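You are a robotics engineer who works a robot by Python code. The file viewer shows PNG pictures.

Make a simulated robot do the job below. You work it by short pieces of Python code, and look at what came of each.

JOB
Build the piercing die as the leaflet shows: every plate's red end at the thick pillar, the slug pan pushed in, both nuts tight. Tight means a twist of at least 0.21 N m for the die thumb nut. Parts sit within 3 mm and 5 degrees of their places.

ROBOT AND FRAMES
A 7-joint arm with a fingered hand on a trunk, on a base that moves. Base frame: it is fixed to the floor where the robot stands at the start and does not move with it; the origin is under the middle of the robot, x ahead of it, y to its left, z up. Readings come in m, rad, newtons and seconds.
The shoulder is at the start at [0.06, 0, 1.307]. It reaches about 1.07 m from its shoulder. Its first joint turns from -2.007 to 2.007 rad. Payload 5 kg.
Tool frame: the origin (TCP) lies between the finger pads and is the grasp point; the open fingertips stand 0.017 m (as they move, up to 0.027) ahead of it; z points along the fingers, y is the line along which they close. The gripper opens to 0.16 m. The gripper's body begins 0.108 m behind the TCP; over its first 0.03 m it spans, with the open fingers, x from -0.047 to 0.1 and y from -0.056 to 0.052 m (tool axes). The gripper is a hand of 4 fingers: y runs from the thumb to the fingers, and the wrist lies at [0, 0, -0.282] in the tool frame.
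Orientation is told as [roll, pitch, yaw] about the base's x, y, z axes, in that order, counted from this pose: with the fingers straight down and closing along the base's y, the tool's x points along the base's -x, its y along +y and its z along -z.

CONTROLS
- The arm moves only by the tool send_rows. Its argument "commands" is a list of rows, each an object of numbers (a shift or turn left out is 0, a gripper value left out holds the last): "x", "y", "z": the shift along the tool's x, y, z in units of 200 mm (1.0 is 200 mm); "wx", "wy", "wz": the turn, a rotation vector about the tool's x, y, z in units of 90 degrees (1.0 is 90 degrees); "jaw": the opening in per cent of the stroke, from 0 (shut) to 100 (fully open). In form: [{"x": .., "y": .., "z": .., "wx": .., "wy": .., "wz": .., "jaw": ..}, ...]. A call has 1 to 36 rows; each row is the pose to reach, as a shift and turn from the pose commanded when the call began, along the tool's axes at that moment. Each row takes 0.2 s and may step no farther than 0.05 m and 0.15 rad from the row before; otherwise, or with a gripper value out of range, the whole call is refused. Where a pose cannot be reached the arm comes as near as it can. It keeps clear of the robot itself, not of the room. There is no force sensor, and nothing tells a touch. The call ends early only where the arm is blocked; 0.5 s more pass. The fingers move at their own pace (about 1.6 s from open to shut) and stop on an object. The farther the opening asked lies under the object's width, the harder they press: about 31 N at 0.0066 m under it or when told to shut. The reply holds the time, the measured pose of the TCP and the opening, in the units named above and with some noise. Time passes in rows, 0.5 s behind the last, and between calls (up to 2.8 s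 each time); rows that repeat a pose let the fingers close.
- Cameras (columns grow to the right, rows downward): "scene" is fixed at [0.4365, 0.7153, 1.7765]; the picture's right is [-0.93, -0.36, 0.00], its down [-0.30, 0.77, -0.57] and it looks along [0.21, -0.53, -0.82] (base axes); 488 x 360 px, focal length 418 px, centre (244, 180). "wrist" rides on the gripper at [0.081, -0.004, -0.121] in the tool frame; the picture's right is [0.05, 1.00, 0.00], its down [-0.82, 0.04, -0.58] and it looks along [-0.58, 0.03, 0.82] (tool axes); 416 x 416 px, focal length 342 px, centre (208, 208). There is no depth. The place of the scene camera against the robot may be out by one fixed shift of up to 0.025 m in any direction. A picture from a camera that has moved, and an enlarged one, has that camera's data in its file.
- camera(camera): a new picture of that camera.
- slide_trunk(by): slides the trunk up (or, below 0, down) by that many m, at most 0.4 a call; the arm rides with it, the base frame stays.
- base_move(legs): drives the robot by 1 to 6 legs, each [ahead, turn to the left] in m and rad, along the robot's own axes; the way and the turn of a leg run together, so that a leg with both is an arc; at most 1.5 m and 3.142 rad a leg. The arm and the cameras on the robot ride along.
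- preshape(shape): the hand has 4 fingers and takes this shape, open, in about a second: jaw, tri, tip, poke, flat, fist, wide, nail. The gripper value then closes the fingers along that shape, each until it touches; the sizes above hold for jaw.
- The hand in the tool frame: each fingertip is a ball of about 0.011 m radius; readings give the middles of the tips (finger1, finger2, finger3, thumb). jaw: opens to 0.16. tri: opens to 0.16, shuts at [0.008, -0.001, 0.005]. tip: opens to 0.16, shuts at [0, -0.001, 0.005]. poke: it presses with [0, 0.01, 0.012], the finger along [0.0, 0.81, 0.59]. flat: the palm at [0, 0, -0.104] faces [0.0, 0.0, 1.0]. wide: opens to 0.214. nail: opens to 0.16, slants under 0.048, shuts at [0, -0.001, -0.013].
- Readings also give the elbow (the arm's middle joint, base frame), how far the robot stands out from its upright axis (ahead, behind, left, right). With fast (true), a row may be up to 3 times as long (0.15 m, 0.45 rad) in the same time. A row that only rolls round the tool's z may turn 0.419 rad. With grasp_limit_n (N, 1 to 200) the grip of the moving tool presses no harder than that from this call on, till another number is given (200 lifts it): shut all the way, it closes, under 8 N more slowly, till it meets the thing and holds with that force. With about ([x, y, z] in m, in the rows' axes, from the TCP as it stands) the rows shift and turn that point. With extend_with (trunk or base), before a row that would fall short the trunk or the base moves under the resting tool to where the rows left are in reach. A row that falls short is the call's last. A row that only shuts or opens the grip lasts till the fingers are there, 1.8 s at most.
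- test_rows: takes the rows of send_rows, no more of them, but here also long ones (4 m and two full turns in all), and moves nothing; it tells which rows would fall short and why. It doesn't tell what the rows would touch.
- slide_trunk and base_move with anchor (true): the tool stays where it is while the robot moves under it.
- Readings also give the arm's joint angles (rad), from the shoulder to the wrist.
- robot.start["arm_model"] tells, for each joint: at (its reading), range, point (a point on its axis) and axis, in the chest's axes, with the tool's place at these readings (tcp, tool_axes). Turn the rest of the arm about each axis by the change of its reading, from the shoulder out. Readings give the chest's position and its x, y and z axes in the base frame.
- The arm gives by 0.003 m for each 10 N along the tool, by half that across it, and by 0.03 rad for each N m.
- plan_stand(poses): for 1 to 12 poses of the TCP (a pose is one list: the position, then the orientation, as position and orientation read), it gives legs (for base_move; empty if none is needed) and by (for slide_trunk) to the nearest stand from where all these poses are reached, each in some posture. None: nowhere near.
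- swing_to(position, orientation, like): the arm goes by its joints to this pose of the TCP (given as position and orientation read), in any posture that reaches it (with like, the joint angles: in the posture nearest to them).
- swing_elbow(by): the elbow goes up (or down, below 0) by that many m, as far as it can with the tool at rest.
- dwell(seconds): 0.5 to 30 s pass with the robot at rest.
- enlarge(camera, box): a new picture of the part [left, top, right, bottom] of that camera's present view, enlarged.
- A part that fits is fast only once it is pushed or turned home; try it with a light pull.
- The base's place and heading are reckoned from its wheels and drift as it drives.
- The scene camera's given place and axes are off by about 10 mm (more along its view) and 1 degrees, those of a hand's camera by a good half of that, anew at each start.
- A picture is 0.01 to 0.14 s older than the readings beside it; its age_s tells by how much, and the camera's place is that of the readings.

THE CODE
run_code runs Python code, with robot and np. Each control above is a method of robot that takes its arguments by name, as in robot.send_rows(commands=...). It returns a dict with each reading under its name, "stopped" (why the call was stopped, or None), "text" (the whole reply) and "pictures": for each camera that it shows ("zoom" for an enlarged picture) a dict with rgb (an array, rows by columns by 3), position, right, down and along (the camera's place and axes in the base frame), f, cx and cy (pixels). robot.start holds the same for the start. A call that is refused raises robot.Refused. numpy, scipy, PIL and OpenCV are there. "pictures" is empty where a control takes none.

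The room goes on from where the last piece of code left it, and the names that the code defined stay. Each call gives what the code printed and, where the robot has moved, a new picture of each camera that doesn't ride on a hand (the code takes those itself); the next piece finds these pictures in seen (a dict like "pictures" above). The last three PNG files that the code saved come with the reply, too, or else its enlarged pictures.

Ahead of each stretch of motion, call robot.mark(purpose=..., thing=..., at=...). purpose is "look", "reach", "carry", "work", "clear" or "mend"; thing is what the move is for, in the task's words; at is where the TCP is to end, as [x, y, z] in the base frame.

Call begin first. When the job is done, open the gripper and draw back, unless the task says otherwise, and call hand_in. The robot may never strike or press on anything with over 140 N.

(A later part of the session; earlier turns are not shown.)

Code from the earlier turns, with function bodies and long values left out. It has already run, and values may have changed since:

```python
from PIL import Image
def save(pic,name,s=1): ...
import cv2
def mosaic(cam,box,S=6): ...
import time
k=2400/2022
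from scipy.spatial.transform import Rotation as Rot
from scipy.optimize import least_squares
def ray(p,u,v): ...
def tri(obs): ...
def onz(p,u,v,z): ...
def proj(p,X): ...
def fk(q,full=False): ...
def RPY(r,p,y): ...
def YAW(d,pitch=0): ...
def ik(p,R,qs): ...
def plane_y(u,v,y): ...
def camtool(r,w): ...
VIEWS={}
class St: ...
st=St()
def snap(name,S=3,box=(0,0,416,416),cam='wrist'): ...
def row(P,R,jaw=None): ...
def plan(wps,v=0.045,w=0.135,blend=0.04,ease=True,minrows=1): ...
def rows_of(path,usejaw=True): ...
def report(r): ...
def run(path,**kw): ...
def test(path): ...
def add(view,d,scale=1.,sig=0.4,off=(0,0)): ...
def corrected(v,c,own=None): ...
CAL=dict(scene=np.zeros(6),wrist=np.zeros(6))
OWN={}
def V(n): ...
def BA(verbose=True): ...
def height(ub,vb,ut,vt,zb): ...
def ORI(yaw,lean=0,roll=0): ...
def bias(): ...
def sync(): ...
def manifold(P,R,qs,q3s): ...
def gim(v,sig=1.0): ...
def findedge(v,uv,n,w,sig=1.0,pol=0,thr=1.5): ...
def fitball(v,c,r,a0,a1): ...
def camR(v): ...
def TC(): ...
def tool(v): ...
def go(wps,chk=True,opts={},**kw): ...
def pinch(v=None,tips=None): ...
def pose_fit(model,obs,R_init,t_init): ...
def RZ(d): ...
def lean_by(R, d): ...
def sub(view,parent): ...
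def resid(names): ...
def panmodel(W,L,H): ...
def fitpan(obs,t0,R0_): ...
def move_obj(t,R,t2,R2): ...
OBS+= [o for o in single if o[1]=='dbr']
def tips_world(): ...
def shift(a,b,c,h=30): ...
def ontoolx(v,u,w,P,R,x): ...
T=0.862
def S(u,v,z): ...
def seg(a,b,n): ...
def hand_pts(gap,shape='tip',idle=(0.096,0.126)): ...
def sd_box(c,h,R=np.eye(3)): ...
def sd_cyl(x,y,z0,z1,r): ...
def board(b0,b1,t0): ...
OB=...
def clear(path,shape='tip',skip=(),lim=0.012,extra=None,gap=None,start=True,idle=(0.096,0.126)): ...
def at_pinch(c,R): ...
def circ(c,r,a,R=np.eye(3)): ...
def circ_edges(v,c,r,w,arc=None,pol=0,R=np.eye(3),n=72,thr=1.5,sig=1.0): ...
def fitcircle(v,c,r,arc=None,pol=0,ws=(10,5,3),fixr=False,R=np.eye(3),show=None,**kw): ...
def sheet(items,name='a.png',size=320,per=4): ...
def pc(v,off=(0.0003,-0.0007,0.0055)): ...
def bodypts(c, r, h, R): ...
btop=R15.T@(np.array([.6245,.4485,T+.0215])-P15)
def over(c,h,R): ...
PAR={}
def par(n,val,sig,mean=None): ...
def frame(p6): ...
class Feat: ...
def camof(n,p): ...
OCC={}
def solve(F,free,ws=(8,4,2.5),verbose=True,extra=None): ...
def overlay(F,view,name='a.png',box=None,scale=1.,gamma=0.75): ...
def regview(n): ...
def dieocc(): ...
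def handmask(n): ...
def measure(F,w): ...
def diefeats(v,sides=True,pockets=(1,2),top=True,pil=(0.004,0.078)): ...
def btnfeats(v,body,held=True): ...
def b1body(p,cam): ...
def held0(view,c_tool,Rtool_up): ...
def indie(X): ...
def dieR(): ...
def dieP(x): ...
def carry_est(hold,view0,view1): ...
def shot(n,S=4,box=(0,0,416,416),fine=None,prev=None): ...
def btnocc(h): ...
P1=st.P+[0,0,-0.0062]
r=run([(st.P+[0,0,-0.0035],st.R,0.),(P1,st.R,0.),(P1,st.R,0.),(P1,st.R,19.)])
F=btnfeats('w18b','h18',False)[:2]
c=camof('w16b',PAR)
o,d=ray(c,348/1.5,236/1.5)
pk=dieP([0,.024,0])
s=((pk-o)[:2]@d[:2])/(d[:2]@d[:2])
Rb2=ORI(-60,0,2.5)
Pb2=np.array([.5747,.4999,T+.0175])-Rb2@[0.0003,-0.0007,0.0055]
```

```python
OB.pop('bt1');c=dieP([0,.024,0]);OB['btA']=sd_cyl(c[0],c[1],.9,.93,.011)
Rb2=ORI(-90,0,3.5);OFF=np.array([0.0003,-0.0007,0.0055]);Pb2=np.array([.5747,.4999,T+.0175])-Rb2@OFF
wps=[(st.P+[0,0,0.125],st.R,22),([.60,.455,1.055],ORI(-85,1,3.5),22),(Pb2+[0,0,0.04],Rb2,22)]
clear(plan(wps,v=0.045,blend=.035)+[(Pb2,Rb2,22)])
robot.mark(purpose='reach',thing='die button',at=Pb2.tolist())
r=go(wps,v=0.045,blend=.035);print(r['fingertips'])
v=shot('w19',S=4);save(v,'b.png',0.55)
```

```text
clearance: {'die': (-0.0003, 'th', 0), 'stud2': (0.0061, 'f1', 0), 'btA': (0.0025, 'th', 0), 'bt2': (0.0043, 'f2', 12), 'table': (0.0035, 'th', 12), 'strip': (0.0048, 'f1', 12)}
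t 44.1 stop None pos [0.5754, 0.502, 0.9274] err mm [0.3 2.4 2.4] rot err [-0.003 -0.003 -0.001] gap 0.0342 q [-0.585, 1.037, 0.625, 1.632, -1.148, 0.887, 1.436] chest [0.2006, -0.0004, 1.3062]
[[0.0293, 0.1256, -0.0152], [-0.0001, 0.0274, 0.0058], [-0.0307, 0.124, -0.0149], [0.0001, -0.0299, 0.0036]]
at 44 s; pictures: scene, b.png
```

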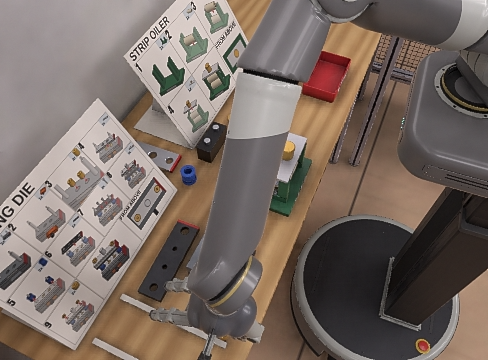

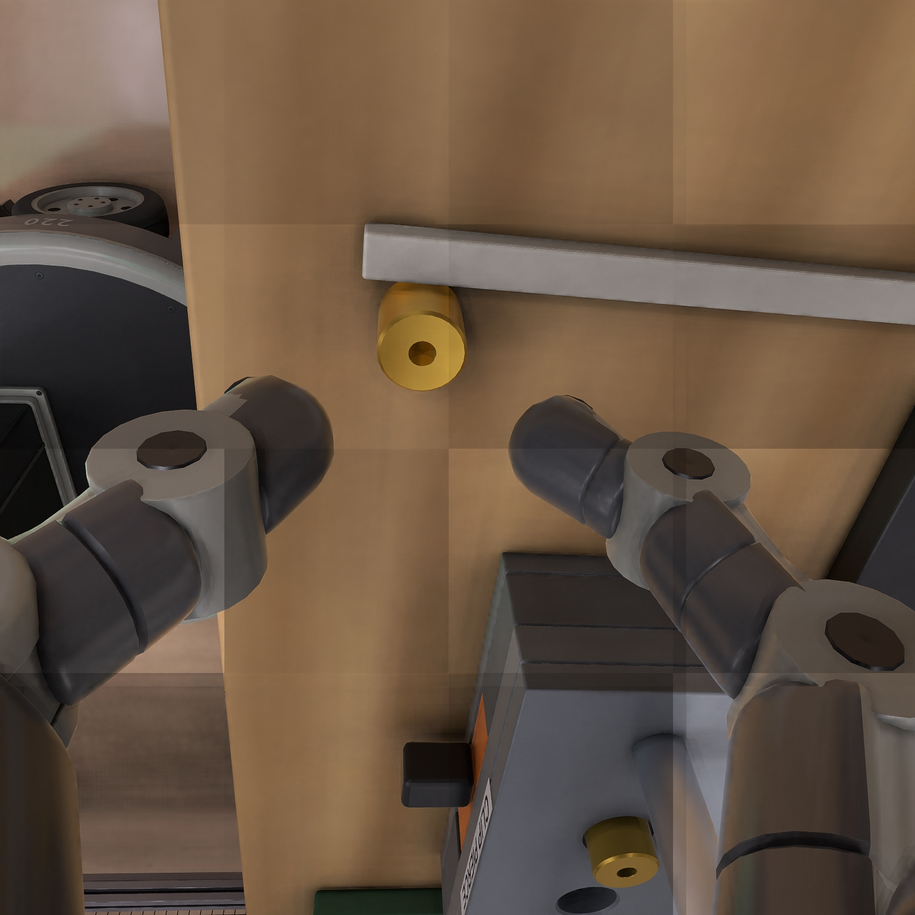

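```python
OCC['w19']['btn']=btnocc('h18')
F=diefeats('w19',pockets=(1,))
solve(F,['own_w19'],ws=(12,6,3))
c=camof('w19',PAR);zt=PAR['die'][2]-PAR['H'][0]
par('b2xy',onz(c,422/.55,353/.55,zt+PAR['bH'][0])[:2],.003)
def b2body(p,cam): return np.r_[p['b2xy'],p['die'][2]-p['H'][0]],np.eye(3)
G=btnfeats('w19',b2body,False)[:2];solve(G,['b2xy'],ws=(6,3))
print('by size',fitcircle(c,np.r_[PAR['b2xy'],zt+PAR['bH'][0]],PAR['bRt'][0],ws=(3,2),fixr=True),zt+PAR['bH'][0])
G2=btnfeats('w19','h18',False)[:2]+btnfeats('w18b','h18',False)[:2];solve(G2,['h18'],ws=(8,4,2.5));print('first button foot',indie(PAR['h18'][:3]))
overlay(F+G+G2,'w19',box=(650,450,1400,1664),scale=.7)
d=np.r_[PAR['b2xy'],zt+0.0175]-pc(c);print(d)
```

```text
own_w19 [ 0.53 -1.07 -0.16  2.49  2.    0.28] +- [0.18 0.09 0.49 1.45 0.71 0.53]
[('w19', 'pil2', 15, 0.8)]
b2xy [574.78 498.79] +- [0.02 0.02]
[]
by size (array([0.5748, 0.4987, 0.8836]), 0.01013, 0.014, 69) 0.8837360880314687
h18 [645.56 336.31 908.32   0.5    0.13  -0.  ] +- [0.06 0.06 0.03 2.08 2.75 0.1 ]
[]
first button foot [-0.      0.0237 -0.0086]
[ 0.0003 -0.     -0.0418]
at 44 s; pictures: a.png
```

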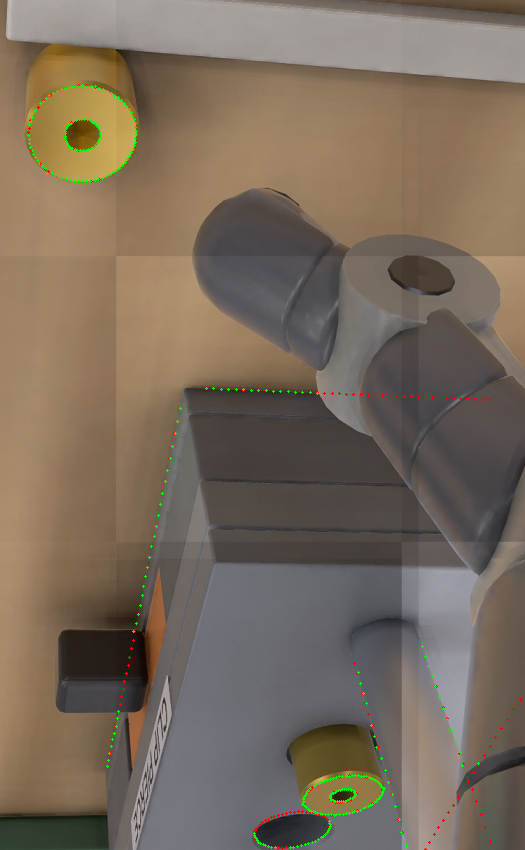

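```python
r=go([(st.P+d+0.7*bias(),None,19)],v=0.018)
v=shot('w20',S=3,box=(70,130,350,330),prev='w19')
c=camof('w20',PAR)
top=np.r_[PAR['b2xy'],zt+PAR['bH'][0]]
ct=fitcircle(c,top,PAR['bRt'][0],ws=(20,10,4,2),fixr=True,arc=[(30,150),(215,325)]);print(ct)
P,R=tool(c);print('button top in tool',R.T@(ct[0]-P),'was for the first',btop);save(v,'a.png')
```

```text
t 45.5 stop None pos [0.575, 0.5011, 0.8864] err mm [-0.6 -0.1  1.5] rot err [-0.003 -0.003  0.001] gap 0.0309 q [-0.604, 1.121, 0.597, 1.599, -1.199, 0.84, 1.487] chest [0.1994, -0.0001, 1.308]
(array([0.5756, 0.4988, 0.8835]), 0.01013, 0.015, 42)
button top in tool [-0.0001 -0.0003  0.0018] was for the first [ 0.0016 -0.0016  0.002 ]
at 45 s; pictures: scene, a.png
```

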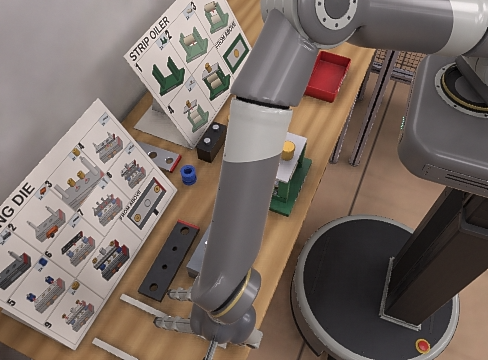

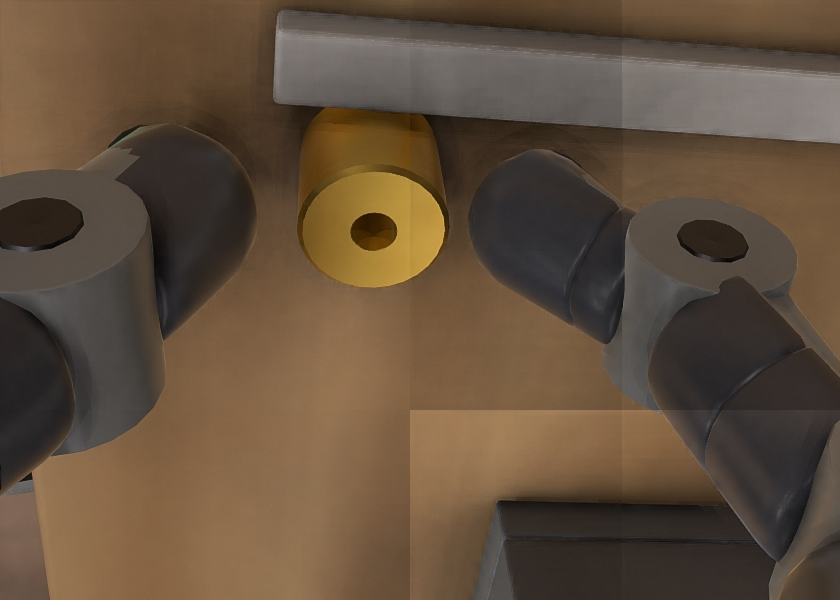

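```python
btop=R.T@(ct[0]-P);btop[1]=-0.001
robot.mark(purpose='carry',thing='die button',at=(dieP([0,-.024,.02])).tolist())
r=run([(st.P,st.R,0.)],grasp_limit_n=12);print(r['fingertips'])
Rq=ORI(-85,0,3.5);pk1=dieP([0,-.024,0])
wps=[(st.P+[0,-0.002,0.06],st.R,0),([.605,.435,1.058],Rq,0),([.635,.345,1.055],Rq,0),(over(pk1,0.07,Rq),Rq,0),(over(pk1,0.024,Rq),Rq,0)]
ex=bodypts(btop,.011,.022,st.R);OB.pop('bt2')
clear(plan(wps,v=0.045,blend=0.035)+[(over(pk1,0.004,Rq),Rq,0)],skip=['table'],gap=0.02,extra=ex)
r=go(wps,v=0.045,blend=.035);print(r['fingertips'])
v=shot('w21',fine=(150,110,235,235));save(v,'b.png',0.5)
```

```text
t 47.0 stop None pos [0.5751, 0.5011, 0.8862] err mm [-0.5 -0.1  1.3] rot err [-0.003 -0.003  0.001] gap 0.0179 q [-0.604, 1.121, 0.597, 1.597, -1.199, 0.84, 1.489] chest [0.1995, -0.0002, 1.308]
[[0.03, 0.1061, 0.0005], [0.0, 0.0181, 0.0057], [-0.0303, 0.1063, -0.0005], [0.0008, -0.0229, 0.0048]]
clearance: {'strip': (0.0026, 'held', 0), 'die': (-0.0014, 'held', 12)}
t 49.6 stop None pos [0.6439, 0.2883, 0.9629] err mm [-0.  -0.5 -1.4] rot err [-0.004  0.003 -0.001] gap 0.018 q [-0.119, 0.791, 0.642, 2.054, -1.152, 0.675, 1.21] chest [0.1996, 0.0001, 1.3078]
[[0.03, 0.1061, 0.0005], [0.0, 0.0181, 0.0057], [-0.0303, 0.1063, -0.0005], [0.0008, -0.0229, 0.0048]]
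at 50 s; pictures: scene, b.png
```

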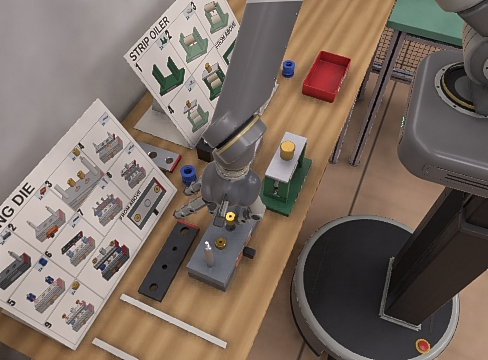

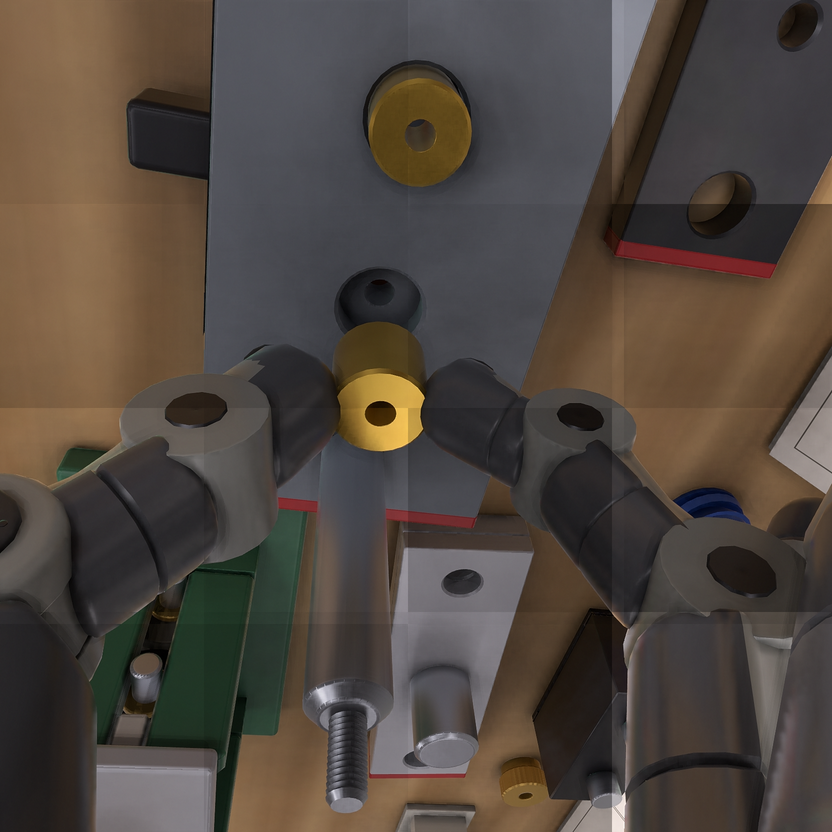

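```python
def fit_btn(n,h,init,pocket=True):
    par(h,init,[.003,.003,.003,.1,.1,1e-4]);OCC[n]['btn']=btnocc(h)
    solve(btnfeats(n+'b',h),[h],ws=(18,8,4),verbose=False);OCC[n]['btn']=btnocc(h)
    F=diefeats(n,pockets=())+btnfeats(n,'h18',False)[:2]+btnfeats(n+'b',h)
    for f in F[-5:-3]: f.name='seated'
    if pocket: F+=[f for f in diefeats(n+'b') if f.name=='inner1']
    solve(F,['own_'+n,h],ws=(14,8,4,2.5));print('foot in die frame',indie(PAR[h][:3]))
    return F+[f for f in diefeats(n+'b') if f.name=='inner1' and not pocket]
c=camof('w21',PAR);P,R=tool(c);top=onz(c,380/.5,412/.5,(P+R@btop)[2])
F=fit_btn('w21','h21',np.r_[top-[0,0,.0213],0,0,0]);overlay(F,'w21b',scale=.9)
```

```text
own_w21 [ 0.6  -0.31  0.34  0.44  3.61  0.75] +- [0.06 0.12 0.07 0.78 0.27 0.26]
h21 [642.35 286.49 940.56  -6.06  -3.52   0.  ] +- [0.02 0.06 0.09 1.33 1.2  0.1 ]
[('w21', 'seated', 68, 0.9)]
foot in die frame [-0.0006 -0.0262  0.0236]
at 50 s; pictures: a.png
```

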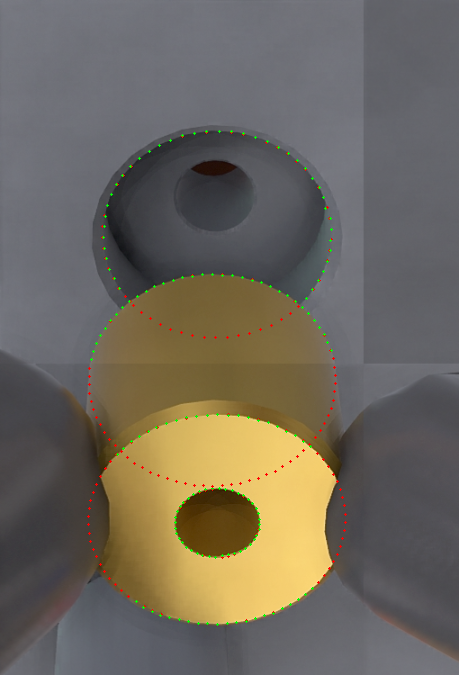

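```python
d=dieP([0,-.024,.0025])-PAR['h21'][:3]
r=go([(st.P+d+0.4*bias(),None,0)],v=0.012)
shot('w22',fine=(155,135,225,230),prev='w21')
F=fit_btn('w22','h22',carry_est('h21','w21','w22'),pocket=False);overlay(F,'w22b',scale=1.)
```

```text
t 50.6 stop None pos [0.644, 0.2898, 0.9434] err mm [-0.6 -0.9  0.8] rot err [-0.005  0.002 -0.   ] gap 0.018 q [-0.141, 0.838, 0.618, 2.04, -1.21, 0.653, 1.271] chest [0.1996, -0.0009, 1.3074]
own_w22 [0.4  0.18 0.5  1.58 1.93 1.93] +- [0.06 0.12 0.06 0.91 0.36 0.24]
h22 [642.45 288.75 919.86  -3.16  -5.31   0.14] +- [0.02 0.06 0.1  1.45 1.26 0.1 ]
[]
foot in die frame [-0.0006 -0.0239  0.0029]
at 51 s; pictures: scene, a.png
```

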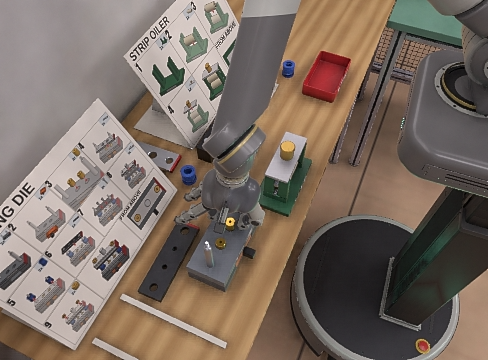

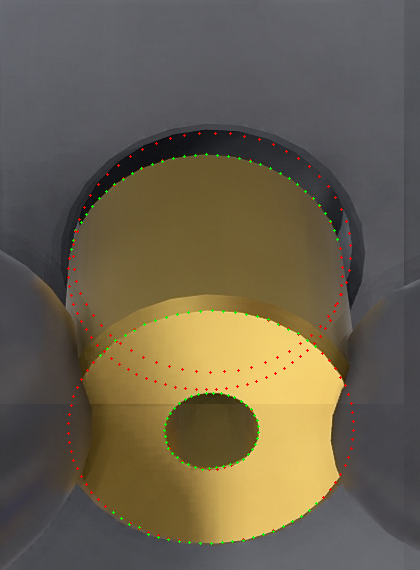

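```python
P1=st.P+[0.0007,0,-0.0064]
r=run([(st.P+[0.0007,0,-0.001],st.R,0.),(st.P+[0.0007,0,-0.004],st.R,0.),(P1,st.R,0.),(P1,st.R,0.),(P1,st.R,19.)]);print(r['fingertips'])
shot('w23',S=3,fine=(155,125,225,230),prev='w22')
par('h23',np.r_[dieP([0,-.024,-.009]),0,0,0],[.002,.002,.004,.03,.03,1e-4]);OCC['w23']['btn']=btnocc('h23')
F=diefeats('w23',pockets=())+btnfeats('w23','h18',False)[:2]
for f in F[-2:]: f.name='seated'
solve(F,['own_w23'],ws=(10,6,3),verbose=False)
F=btnfeats('w23b','h23',False)[:2]
solve(F,['h23'],ws=(25,14,8,4,2.5));print('foot in die frame',indie(PAR['h23'][:3]));save(VIEWS['w23'],'a.png',.55)
```

```text
t 52.8 stop None pos [0.6443, 0.2899, 0.9369] err mm [-1.  -0.8  0.7] rot err [-0.005  0.002 -0.   ] gap 0.03 q [-0.15, 0.85, 0.607, 2.035, -1.218, 0.642, 1.283] chest [0.1996, -0.001, 1.3074]
[[0.0297, 0.1182, -0.0096], [0.0006, 0.0254, 0.0062], [-0.0295, 0.1193, -0.01], [-0.0004, -0.0285, 0.0045]]
h23 [643.37 288.63 908.09  -3.09  -1.48   0.  ] +- [0.11 0.23 0.22 4.53 4.83 0.1 ]
[]
foot in die frame [ 0.0003 -0.024  -0.0089]
at 53 s; pictures: scene, a.png
```

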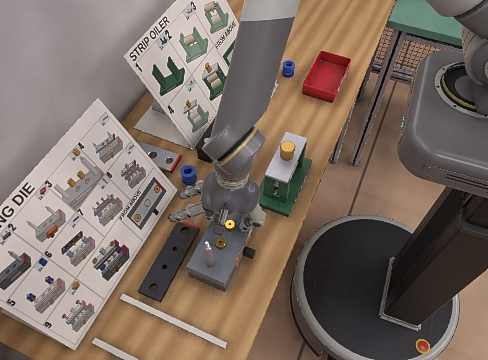

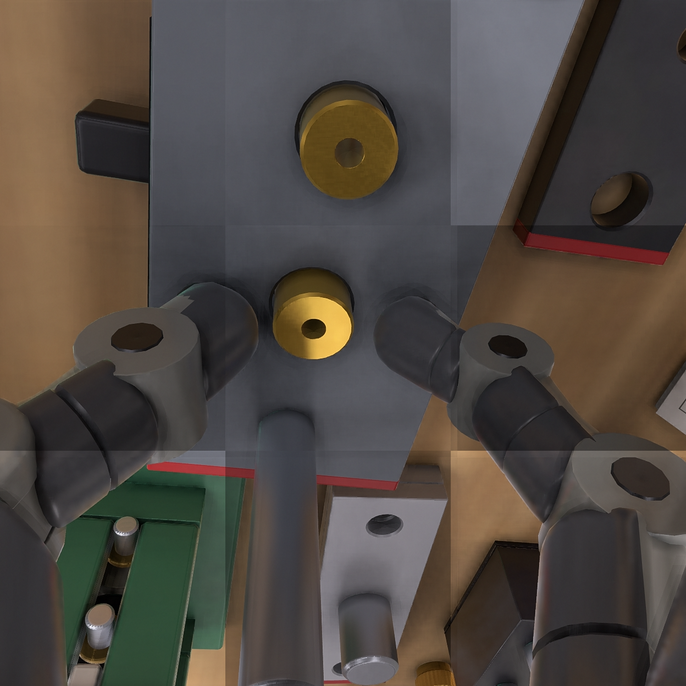

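```python
c=dieP([0,-.024,0]);OB['btB']=sd_cyl(c[0],c[1],.9,.93,.011)
robot.mark(purpose='reach',thing='grey die plate',at=[0.955,0.1425,0.88])
wps=[(st.P+[0,0,0.125],st.R,25),([.70,.23,1.12],ORI(-45,0,1),35),([.80,.143,1.17],ORI(0,0,0),42)]
clear(plan(wps,v=0.045,blend=.05))
r=go(wps,v=0.045,blend=.05)
v=shot('w24',S=4);save(v,'b.png',0.6)
```

```text
clearance: {'die': (-0.0007, 'th', 0), 'btB': (0.0005, 'th', 0)}
t 56.5 stop None pos [0.7994, 0.1425, 1.1711] err mm [-0.6 -0.5  1.1] rot err [0.004 0.003 0.003] gap 0.0657 q [0.504, 0.745, 1.098, 1.688, -1.103, 1.381, -1.18] chest [0.1997, -0.0011, 1.3069]
at 56 s; pictures: scene, b.png
```

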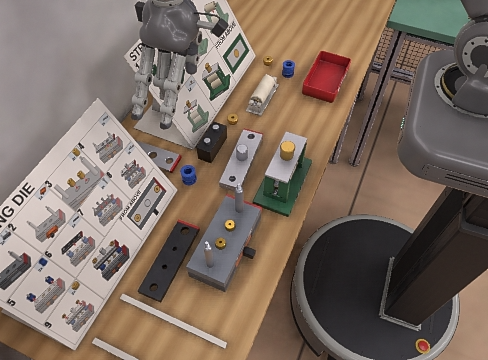

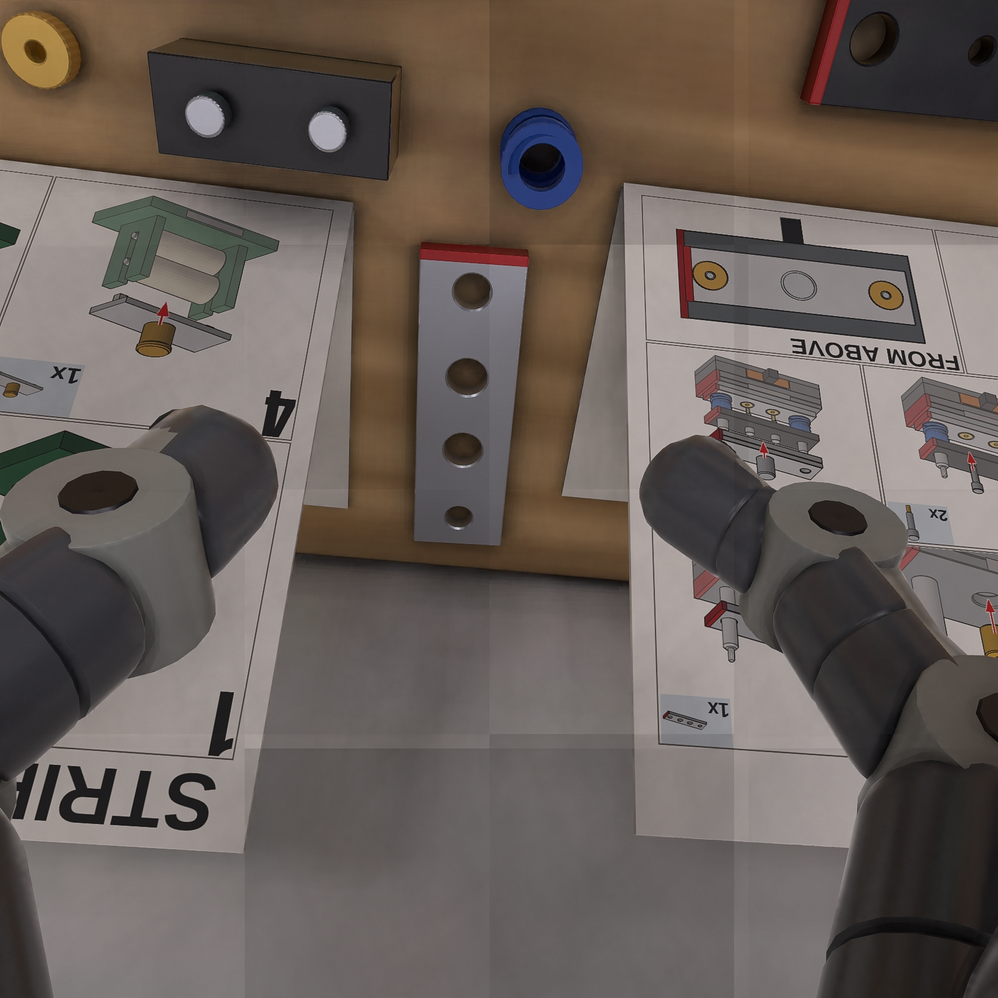

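```python
add('w24',dict(nutB=(35,51),pu1=(205,115),pu2=(327,131),sprB=(541,169),blk1=(873,38),g1=(472,291),g2=(466,377),leafDBR=(624,183),leaf2BL=(354,203),leafDT=(637,834),leafOT=(244,852),footO=(348,508)),1/.6,0.35)
add('s0',dict(g2=(771,782),leaf2BL=(975,755),leafDT=(497,494),leafOT=(624,285),footO=(676,647)),k,0.25)
add('w7',dict(leafDT=(381,892),leafOT=(196,906)),1/.8,0.5)
OBS[:]=[o for o in OBS if not(o[0]=='w14' and o[1]=='leafDBR')]
BA(False);print(CAL,OWN['w24']);resid(['nutB','pu1','pu2','sprB','g1','g2','leafDBR','leaf2BL','leafDT','leafOT','footO','stud2'])
w24=V('w24')
for n,(u,v,z) in dict(g3=(462,449,.874),g4=(458,517,.874),c1=(419,259,.874),c2=(527,264,.874),c3=(414,540,.874),c4=(499,545,.874),footD=(563,495,.864),e1=(298,553,T),e2=(628,581,T)).items(): print(n,onz(w24,u/.6,v/.6,z))
def wallimg(v,x,ys,zs):
    Y,Z=np.meshgrid(ys,zs);X=np.stack([x+(Y-0.14)*np.tan(np.radians(3)),Y,Z],-1);uv=proj(v,X).astype(np.float32)
    g=np.log(cv2.GaussianBlur(cv2.cvtColor(v['rgb'],cv2.COLOR_RGB2GRAY).astype(np.float32),(0,0),3)+1)
    return cv2.remap(g,uv[...,0],uv[...,1],cv2.INTER_LINEAR,borderValue=np.nan)
z1=robot.enlarge(camera='wrist',box=[95,230,281,416])['pictures']['zoom'];z1['cam']='wrist';z1=corrected(z1,CAL['wrist'],OWN['w24'])
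z2=robot.enlarge(camera='scene',box=[0,0,150,110])['pictures']['zoom'];z2=corrected(z2,CAL['scene'])
def stretch(v):
    g=cv2.GaussianBlur(cv2.cvtColor(v['rgb'],cv2.COLOR_RGB2GRAY).astype(np.float32),(0,0),2);g=g-cv2.GaussianBlur(g,(0,0),25);return (128+g*25).clip(0,255).astype(np.uint8)
a,b=stretch(z1),stretch(z2);Image.fromarray(np.hstack([a,np.pad(b,((0,56),(0,0)))])).save('a.png')
```

```text
{'scene': array([-0.0054, -0.0081,  0.0375,  0.0001, -0.0005,  0.0068]), 'wrist': array([ 0.0042, -0.0044,  0.0003, -0.0049,  0.0117, -0.0035])} [-0.0001  0.0005 -0.0004 -0.      0.0009  0.0002]
nutB [ 0.7755 -0.0536  0.8789] [('s0', [0.0, 0.0]), ('w0', [0.1, -0.1]), ('w1', [0.4, 0.6]), ('w7', [-0.3, -0.2]), ('w16', [-0.1, 0.1]), ('w24', [0.1, -0.0])]
pu1 [0.7888 0.0297 0.9211] [('w16', [-0.2, -0.1]), ('s0', [0.1, -0.1]), ('w24', [0.1, 0.1])]
pu2 [0.7918 0.0791 0.9211] [('w16', [0.2, -0.1]), ('s0', [0.0, -0.4]), ('w24', [0.0, -0.1])]
sprB [0.8068 0.1707 0.8982] [('w16', [0.1, 0.1]), ('s0', [-0.3, 0.3]), ('w24', [-0.1, -0.2])]
g1 [0.8754 0.142  0.8735] [('w14', [0.1, -0.0]), ('s0', [0.3, -0.1]), ('w16', [1.0, -0.0]), ('w24', [-0.1, -0.3])]
g2 [0.9267 0.141  0.8724] [('w24', [-0.0, 0.1]), ('s0', [0.1, 0.1])]
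leafDBR [0.8186 0.215  0.8659] [('s0', [-0.1, -0.0]), ('w24', [-0.0, -0.1])]
leaf2BL [0.8367 0.0811 0.8651] [('w24', [0.0, 0.1]), ('s0', [0.3, 0.0])]
leafDT [0.9673 0.2063 1.1263] [('w24', [-0.0, -0.0]), ('s0', [-0.0, 0.1]), ('w7', [-0.1, 0.2])]
leafOT [0.9847 0.0717 1.126 ] [('w24', [0.0, 0.2]), ('s0', [0.4, 0.0]), ('w7', [-0.0, -0.5])]
footO [1.0268 0.0697 0.8643] [('w24', [0.0, -0.2]), ('s0', [-0.2, -0.2])]
stud2 [0.6491 0.3857 1.0175] [('w8', [0.1, -0.1]), ('s8', [0.1, -0.0]), ('w16', [0.0, 0.0])]
g3 [0.9731 0.1404 0.874 ]
g4 [1.0234 0.1397 0.874 ]
c1 [0.8601 0.1144 0.874 ]
c2 [0.8595 0.1698 0.874 ]
c3 [1.0432 0.1122 0.874 ]
c4 [1.0444 0.1668 0.874 ]
footD [1.01   0.2053 0.864 ]
e1 [1.0678 0.0345 0.862 ]
e2 [1.0808 0.258  0.862 ]
at 56 s; pictures: a.png
```

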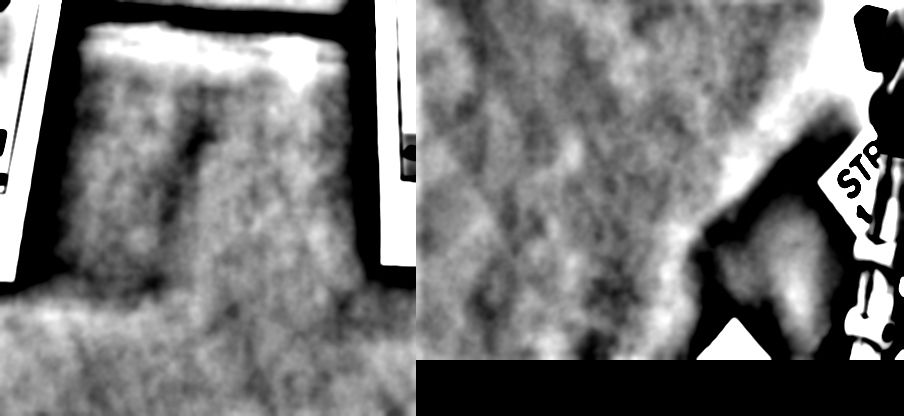

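```python
za=corrected(robot.enlarge(camera='wrist',box=[60,160,316,416])['pictures']['zoom'],CAL['wrist'],OWN['w24'])
zb_=corrected(robot.enlarge(camera='scene',box=[0,0,200,150])['pictures']['zoom'],CAL['scene'])
ys=np.arange(-0.1,0.45,0.002);zs=np.arange(1.3,0.78,-0.002)
def vis(v,X):
    # wall points not hidden by the boards or the bench top
    ok=np.ones(X.shape[:2],bool);o=v['position'];D=X-o
    for b0,b1,t0 in(([.8186,.215,.8659],[.8415,.637,.8659],[.9673,.2063,1.1263]),([.8367,.0811,.8651],[.8125,-.338,.8651],[.9847,.0717,1.126])):
        b0,b1,t0=map(np.array,(b0,b1,t0));u=b1-b0;w=t0-b0;n=np.cross(u,w);s=((b0-o)@n)/(D@n);Q=o+D*s[...,None]-b0
        a=Q@u/(u@u);b=Q@w/(w@w);ok&=~((a>-0.06)&(a<1.06)&(b>-0.1)&(b<1.1))
    s=(T-o[2])/D[...,2];Q=o+D*s[...,None];ok&=~((s<1.2)&(Q[...,0]<1.10+(Q[...,1]-.14)*.055))
    return ok
def wall(v,x):
    Y,Z=np.meshgrid(ys,zs);X=np.stack([x+(Y-0.14)*0.055,Y,Z],-1);uv=proj(v,X).astype(np.float32);H,W_=v['rgb'].shape[:2]
    g=np.log(cv2.GaussianBlur(cv2.cvtColor(v['rgb'],cv2.COLOR_RGB2GRAY).astype(np.float32),(0,0),1.5)+1)
    I=cv2.remap(g,uv[...,0],uv[...,1],cv2.INTER_LINEAR);m=(vis(v,X)&(uv[...,0]>2)&(uv[...,1]>2)&(uv[...,0]<W_-3)&(uv[...,1]<H-3)&(I>4.2)).astype(np.float32)
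    m=cv2.erode(m,np.ones((5,5),np.uint8));bl=lambda s:cv2.GaussianBlur(I*m,(0,0),s)/(cv2.GaussianBlur(m,(0,0),s)+1e-6)
    return (bl(1.2)-bl(6)).clip(-.015,.015)*m,m
out=[]
for x in np.arange(1.06,1.26,0.005):
    (a,ma),(b,mb)=wall(za,x),wall(zb_,x);m=(ma*mb)>0
    out.append((round(x,3),round(float(np.corrcoef(a[m],b[m])[0,1]),2) if m.sum()>50 else None,int(m.sum())))
print(out)
xb=max([o for o in out if o[1] is not None],key=lambda o:o[1])[0]
Image.fromarray(np.hstack([(128+wall(v,xb)[0]*8000).clip(0,255).astype(np.uint8) for v in(za,zb_)])).resize((1100,520)).save('a.png')
```

```text
[(np.float64(1.06), 0.21, 2089), (np.float64(1.065), 0.32, 2210), (np.float64(1.07), 0.45, 2262), (np.float64(1.075), 0.56, 2384), (np.float64(1.08), 0.62, 2577), (np.float64(1.085), 0.59, 2665), (np.float64(1.09), 0.46, 2800), (np.float64(1.095), 0.29, 2946), (np.float64(1.1), 0.19, 3075), (np.float64(1.105), 0.1, 3235), (np.float64(1.11), 0.04, 3407), (np.float64(1.115), -0.04, 3552), (np.float64(1.12), -0.09, 3699), (np.float64(1.125), -0.13, 3861), (np.float64(1.13), -0.17, 3975), (np.float64(1.135), -0.19, 4206), (np.float64(1.14), -0.24, 4373), (np.float64(1.145), -0.28, 4511), (np.float64(1.15), -0.26, 4705), (np.float64(1.155), -0.19, 4873), (np.float64(1.16), -0.13, 5026), (np.float64(1.165), -0.1, 5164), (np.float64(1.17), -0.08, 5341), (np.float64(1.175), -0.05, 5503), (np.float64(1.18), -0.01, 5587), (np.float64(1.185), 0.05, 5788), (np.float64(1.19), 0.1, 5995), (np.float64(1.195), 0.1, 6082), (np.float64(1.2), 0.07, 6281), (np.float64(1.205), 0.04, 6454), (np.float64(1.21), 0.03, 6546), (np.float64(1.215), 0.03, 6755), (np.float64(1.22), 0.05, 6969), (np.float64(1.225), 0.08, 7067), (np.float64(1.23), 0.1, 7255), (np.float64(1.235), 0.11, 7453), (np.float64(1.24), 0.12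, 7566), (np.float64(1.245), 0.12, 7798), (np.float64(1.25), 0.12, 7989), (np.float64(1.255), 0.12, 8120)]
at 56 s; pictures: a.png
```

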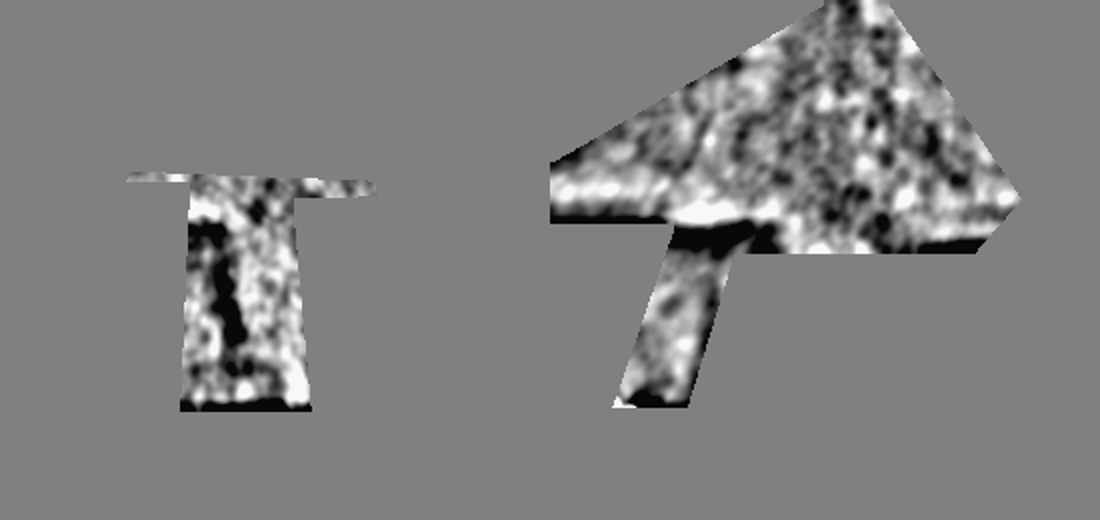

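```python
s24=snap('s24',S=6,box=(110,0,240,135),cam='scene');c=V('s24');P,R=tool(V('w24'))
im=cv2.resize(c['rgb'],None,fx=1.3,fy=1.3,interpolation=cv2.INTER_CUBIC);im=(255*(im/255.)**0.7).astype(np.uint8)
ft=np.array(st.r['fingertips']);print(ft)
H,lab=hand_pts(0.0657,'tip',(ft[0,1],))
m=np.zeros(im.shape[:2],np.uint8)
for h in H:
    X=P+R@h[:3];z=(X-c['position'])@c['along'];cv2.circle(m,tuple((proj(c,X)*1.3).round().astype(int).tolist()),int(1.3*c['f']*h[3]/z),1,-1)
cs,_=cv2.findContours(m,cv2.RETR_LIST,cv2.CHAIN_APPROX_NONE);cv2.drawContours(im,cs,-1,(0,255,0),1)
Image.fromarray(im).save('a.png')
```

```text
[[ 0.0298  0.1245 -0.0143]
 [-0.0006  0.0433  0.0053]
 [-0.0298  0.1227 -0.0116]
 [ 0.0002 -0.0452  0.0038]]
at 56 s; pictures: a.png
```

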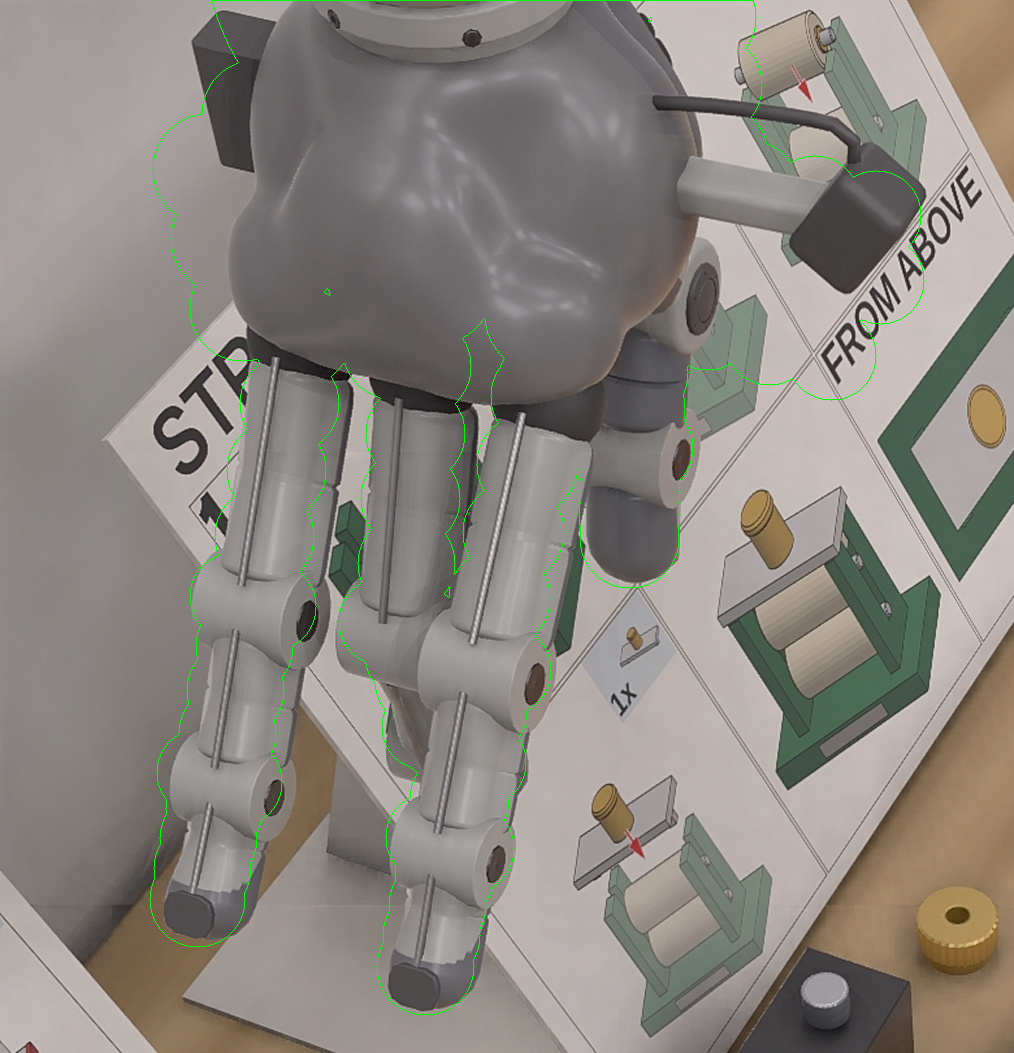

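```python
OB['leafD']=board([.8186,.215,.8659],[.8415,.637,.8659],[.9673,.2063,1.1263]);OB['leafO']=board([.8367,.0811,.8651],[.8125,-.338,.8651],[.9847,.0717,1.126])
OB['wall']=sd_box([1.078+.1,.14-.0055,1.0],[.1,1,1],RZ(-3.15));OB['strutO']=sd_box([.985,-.13,.96],[.035,.125,.1],RZ(-3.15));OB['strutD']=sd_box([.99,.41,.96],[.035,.125,.1],RZ(-3.15))
OB['grey']=sd_box([.9495,.1408,.868],[.0945,.0275,.006],RZ(-.8))
def platepts(off=0.):
    pts=[]
    for x in np.linspace(-.0885,.0885,20):
        for y in(-.0225,0,.0225): pts.append([x*1.01+off,y-0.001,0.011,.006])
    return np.array(pts)
def mk(gap,held,off=0.):
    H,lab=hand_pts(gap,'jaw')
    # rounder palm, as in the picture
    keep=[not(l=='palm' and abs(h[0])>.03 and h[1]<-.03) for h,l in zip(H,lab)];H=H[keep];lab=[l for l,k_ in zip(lab,keep) if k_]
    # fill in the links
    if held: pp=platepts(off);H=np.r_[H,pp];lab=lab+['held']*len(pp)
    return H,lab
KEYS=['leafD','leafO','wall','strutO','strutD','sprB','block','pu1','pu2']
def poseof(s): return s[:3],ORI(*(s[3:]/0.002))   # angles scaled: 0.002 per degree
def clr(s,H,detail=None):
    P,R=poseof(s);Wp=P+H[:,:3]@R.T
    D=np.array([OB[n](Wp) for n in KEYS])-H[:,3]
    reach=0.772-np.linalg.norm(P-R[:,2]*0.282-[0.26,0,1.308]);tb=(Wp[:,2]-H[:,3]).min()-T+0.02
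    if detail is not None: i,j=np.unravel_index(D.argmin(),D.shape);return round(D.min()*1000,1),KEYS[i],detail[j]
    return min(D.min(),reach+0.01,tb if s[2]>0.8775 else -1)
def rrt(s0,s1,H,m,tmax=25,seed=0,lo=None,hi=None):
    rng=np.random.default_rng(seed);t0=time.time()
    A=[[s0],[-1]];B=[[s1],[-1]]
    def ext(Tr,q):
        N=np.array(Tr[0]);i=np.argmin(((N-q)**2).sum(1));a=N[i];d=q-a;L=np.linalg.norm(d);n=int(L/0.003)+1;last=None
        for j in range(1,n+1):
            b=a+d*j/n
            if clr(b,H)<m: break
            last=b
            if j%4==0 and j<n: Tr[0].append(b);Tr[1].append(i);i=len(Tr[0])-1;last=None
        else: Tr[0].append(q);Tr[1].append(i);return True
        if last is not None: Tr[0].append(last);Tr[1].append(i)
        return False
    while time.time()-t0<tmax:
        for X,Y in((A,B),(B,A)):
            q=rng.uniform(lo,hi) if rng.random()<.5 else np.clip(X[0][rng.integers(len(X[0]))]+rng.normal(0,.015,6),lo,hi);n0=len(X[0]);ext(X,q)
            if len(X[0])>n0 and ext(Y,X[0][-1]):
                def back(Tr):
                    i=len(Tr[0])-1;o=[]
                    while i>=0:o.append(Tr[0][i]);i=Tr[1][i]
                    return o
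                return np.array(back(A)[::-1]+back(B))
Hh_,labh=mk(0.052,True)
sA=np.array([.9495,.1408,.8785,-.8*.002,0,0]);sB=np.array([.80,.14,1.10,0,0,0]);print(clr(sA,Hh_,labh),clr(sB,Hh_,labh))
lo=np.array([.78,.09,.8785,-50*.002,-10*.002,-25*.002]);hi=np.array([1.03,.19,1.2,50*.002,50*.002,25*.002])
RES={}
for m in(0.001,0.004):
    p=rrt(sA,sB,Hh_,m,tmax=40,lo=lo,hi=hi);RES[m]=p;print(m,None if p is None else len(p))
    if p is not None: print((p[::max(1,len(p)//14)]/[1,1,1,.002,.002,.002]).round(3))
```

```text
(np.float64(12.0), 'leafO', 'palm') (np.float64(60.9), 'leafD', 'held')
0.001 90
[[  0.95    0.141   0.878  -0.8     0.      0.   ]
 [  0.942   0.143   0.922  -6.22   -1.162  -2.22 ]
 [  0.952   0.139   0.954  -3.932  -5.564   0.098]
 [  0.947   0.139   0.972   4.799  -4.598   2.766]
 [  0.952   0.138   0.998  14.027  -4.784   3.638]
 [  0.973   0.133   1.004  20.909  -5.389  -1.196]
 [  0.97    0.131   1.042  25.383  -4.454  -4.058]
 [  0.98    0.134   1.064  23.434   0.992  -1.218]
 [  0.978   0.124   1.112  30.417  -1.486  -5.447]
 [  0.969   0.121   1.15   36.154  -2.124 -12.436]
 [  0.945   0.124   1.13   30.382  -5.262 -13.866]
 [  0.894   0.144   1.101  19.616  -5.001  -0.395]
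 [  0.892   0.163   1.071   8.21    0.699   5.863]
 [  0.871   0.172   1.052   5.758   1.357   1.358]
 [  0.833   0.141   1.05   -0.631   0.305   1.099]]
0.004 None
at 56 s; pictures: none, as the robot has not moved
```

```python
from scipy.sparse import lil_matrix
def resample(p,n):
    c=np.r_[0,np.cumsum(np.linalg.norm(np.diff(p,axis=0),axis=1))];t=np.linspace(0,c[-1],n);return np.stack([np.interp(t,c,p[:,i]) for i in range(6)],1)
def optimize(p,H,n=26,m=0.012,iters=25,wsm=0.25,sub=3):
    p=resample(p,n);K=['leafD','leafO','wall','sprB','block']
    def pen(s):
        P,R=poseof(s);Wp=P+H[:,:3]@R.T;D=np.array([OB[k_](Wp) for k_ in K])-H[:,3]
        v=np.maximum(m-D,0)/m;reach=max(0,np.linalg.norm(P-R[:,2]*0.282-[0.26,0,1.308])-0.765)
        return np.r_[(v**8).sum(1)**0.375*0.02,reach*2]
    def f(x):
        q=np.r_[p[:1],x.reshape(-1,6),p[-1:]]
        a=np.concatenate([np.concatenate([pen(q[i]+(q[i+1]-q[i])*j/sub) for j in range(sub)]) for i in range(n-1)])
        return np.r_[a,(wsm*0.25*np.diff(q,axis=0)).ravel(),(wsm*np.diff(q,2,axis=0)).ravel(),(0.012*q[1:-1,4:]).ravel()]
    npn=6*sub;J=lil_matrix((len(f(p[1:-1].ravel())),6*(n-2)),dtype=int)
    for i in range(1,n-1):
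        cs=slice(6*(i-1),6*i);J[npn*(i-1):npn*(i+1),cs]=1;o=npn*(n-1);J[o+6*(i-1):o+6*(i+1),cs]=1;o+=6*(n-1);J[o+6*max(0,i-2):o+6*min(n-2,i+1),cs]=1;o+=6*(n-2);J[o+2*(i-1):o+2*i,cs]=1
    s=least_squares(f,p[1:-1].ravel(),jac_sparsity=J,x_scale=0.002,max_nfev=iters,diff_step=None)
    return np.r_[p[:1],s.x.reshape(-1,6),p[-1:]]
def show(p,H,lab,step=2):
    print('min',min(clr(s,H) for s in resample(p,200)))
    for s in p[::step]: print((s/[1,1,1,.002,.002,.002]).round(3),clr(s,H,lab))
seed=np.array([[.9495,.1408,.8785,-.8,0,0],[.951,.141,.93,0,0,0],[.958,.139,.985,10,-3,0],[.972,.132,1.03,23,-3,-2],[.978,.125,1.09,28,0,-3],[.975,.122,1.14,30,0,-3],[.93,.125,1.16,30,0,0],[.85,.14,1.15,40,0,0]])*[1,1,1,.002,.002,.002]
OPT={}
for off in(0,0.015):
    H_,l_=mk(0.052,True,off);sd=seed.copy();sd[:3,0]+=off;sd[3:6,0]+=off*.6
    t0=time.time();OPT[off]=optimize(sd,H_,iters=20);print('offset',off,time.time()-t0);show(OPT[off],H_,l_)
```

```text
offset 0 17.970596313476562
min 0.006748195104878034
[ 0.95   0.141  0.878 -0.8    0.     0.   ] (np.float64(12.0), 'leafO', 'palm')
[ 0.951  0.141  0.911  0.296  0.046 -0.32 ] (np.float64(10.5), 'leafO', 'palm')
[ 0.955  0.139  0.942  3.547 -0.986 -0.656] (np.float64(10.2), 'leafO', 'palm')
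[ 0.962  0.135  0.971 10.105 -2.976 -0.871] (np.float64(9.2), 'leafO', 'palm')
[ 0.967  0.136  1.001 15.898 -4.177  0.225] (np.float64(9.9), 'leafO', 'palm')
[ 0.973  0.134  1.029 20.407 -6.074  2.903] (np.float64(8.4), 'leafO', 'th')
[ 0.976  0.13   1.062 23.81  -5.277  4.207] (np.float64(7.2), 'leafO', 'th')
[ 0.978  0.128  1.096 30.348 -5.058  3.094] (np.float64(7.6), 'wall', 'held')
[ 0.975  0.127  1.126 31.831 -2.916 -1.434] (np.float64(9.7), 'wall', 'held')
[ 0.96   0.126  1.147 30.476 -1.203 -1.635] (np.float64(12.9), 'leafO', 'th')
[ 0.931  0.128  1.156 31.472 -0.709 -0.299] (np.float64(26.2), 'leafD', 'held')
[ 0.899  0.133  1.156 34.514 -0.325  0.034] (np.float64(12.5), 'leafD', 'held')
[ 0.867  0.138  1.152 38.188 -0.085  0.002] (np.float64(28.6), 'leafD', 'held')
offset 0.015 13.454795360565186
min 0.009276276780518669
[ 0.964  0.141  0.878 -0.8    0.     0.   ] (np.float64(12.1), 'leafD', 'wrist')
[ 0.97   0.141  0.91   3.354 -0.757  0.257] (np.float64(15.4), 'leafD', 'palm')
[ 0.975  0.141  0.943  7.417 -1.529  0.769] (np.float64(13.5), 'leafO', 'palm')
[ 0.98   0.141  0.975 11.295 -2.221  1.843] (np.float64(10.4), 'leafO', 'palm')
[ 0.983  0.139  1.006 14.948 -2.578  3.623] (np.float64(10.7), 'leafD', 'f1')
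[ 0.985  0.136  1.038 18.469 -2.385  5.437] (np.float64(9.3), 'leafO', 'th')
[ 0.985  0.133  1.068 22.037 -1.707  5.966] (np.float64(10.0), 'wall', 'held')
[ 0.985  0.133  1.095 26.195 -1.466  4.578] (np.float64(10.9), 'wall', 'held')
[ 0.978  0.132  1.117 29.84  -1.189  2.858] (np.float64(9.9), 'leafD', 'f3')
[ 0.959  0.131  1.132 32.461 -0.72   1.421] (np.float64(11.2), 'leafO', 'th')
[ 0.933  0.131  1.141 34.52  -0.269  0.514] (np.float64(14.9), 'leafD', 'held')
[ 0.901  0.133  1.146 36.58  -0.018  0.097] (np.float64(16.7), 'leafD', 'held')
[ 0.867  0.137  1.149 38.839  0.017 -0.004] (np.float64(40.4), 'leafD', 'held')
at 56 s; pictures: none, as the robot has not moved
```

```python
off=0.008
H_,l_=mk(0.052,True,off);sd=OPT[0]*0.47+OPT[0.015]*0.53;sd[0]=[.9495+off,.1407,.879,-.8*.002,0,0]
EXIT=optimize(sd,H_,iters=25);print('exit min',min(clr(s,H_) for s in resample(EXIT,200)))
Hn,ln=mk(0.012,False)
seed=np.array([[.7994,.1425,1.17,0,0,0],[.92,.14,1.14,8,0,0],[.985,.138,1.10,14,0,0],[.985,.138,1.04,10,0,0],[.97,.14,.98,4,0,0],[.9575,.1407,.925,-.8,0,0]])*[1,1,1,.002,.002,.002]
ENT=optimize(seed,Hn,n=18,m=0.016,iters=25);show(ENT,Hn,ln)
Ho,lo_=mk(0.068,False);print([clr(s,Ho,lo_) for s in ENT[-5:]])
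def topath(p,jaws): return [(*poseof(s),float(j)) for s,j in zip(p,jaws)]
test(topath(ENT,[10]*18)+topath(EXIT[::2],[10]*13))
```

```text
exit min 0.008326210638561682
min 0.009516686900885134
[0.799 0.142 1.17  0.    0.    0.   ] (np.float64(133.8), 'leafD', 'f3')
[ 0.849  0.14   1.156  7.179 -1.335 -0.616] (np.float64(89.1), 'leafD', 'f3')
[ 0.896  0.137  1.14  13.849 -2.607 -1.256] (np.float64(47.7), 'leafD', 'f3k')
[ 0.939  0.134  1.122 19.374 -3.691 -1.925] (np.float64(18.9), 'leafD', 'f3k')
[ 0.972  0.133  1.098 22.824 -4.314 -2.59 ] (np.float64(13.5), 'leafO', 'th')
[ 0.99   0.132  1.067 22.684 -3.963 -3.028] (np.float64(13.2), 'leafO', 'thk')
[ 0.992  0.133  1.029 18.27  -3.237 -2.807] (np.float64(13.6), 'wall', 'wrist')
[ 0.984  0.136  0.988 11.282 -3.116 -1.889] (np.float64(14.6), 'leafD', 'palm')
[ 0.968  0.14   0.946  3.313 -1.619 -1.189] (np.float64(13.1), 'leafD', 'palm')
[(np.float64(9.2), 'leafD', 'f1'), (np.float64(11.6), 'leafD', 'f1k'), (np.float64(12.2), 'leafD', 'palm'), (np.float64(13.1), 'leafD', 'palm'), (np.float64(9.5), 'leafO', 'palm')]
every row is in reach
fingertips at the last pose, as now bent (base frame): [[0.764, 0.216, 1.166], [0.839, 0.171, 1.145], [0.813, 0.251, 1.163], [0.894, 0.102, 1.147]]
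at 56 s; pictures: scene
```

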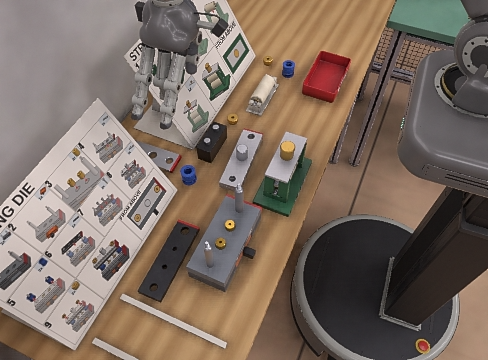

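```python
robot.mark(purpose='reach',thing='grey die plate',at=[0.9575,0.1407,0.879])
r=robot.preshape(shape='jaw');st.r=r;st.jaw=100.
E=resample(ENT[:7],8)[1:]
r=run(topath(E,[70,40,15,8,8,8,8])+topath(E[-1:],[8]),grasp_limit_n=200);print(r['fingertips'])
v=shot('w25',S=3);save(v,'b.png',0.7)
```

```text
t 59.5 stop None pos [0.9391, 0.1345, 1.1213] err mm [ 0.4  0.  -0.4] rot err [-0.004  0.004  0.   ] gap 0.0347 q [0.182, 1.068, 0.866, 1.042, -1.283, 1.67, -1.848] chest [0.1996, -0.0012, 1.3073]
[[0.0301, 0.0203, 0.0075], [-0.0001, 0.0209, 0.0067], [-0.0303, 0.0221, 0.0073], [0.0003, -0.0391, 0.0052]]
at 60 s; pictures: scene, b.png
```

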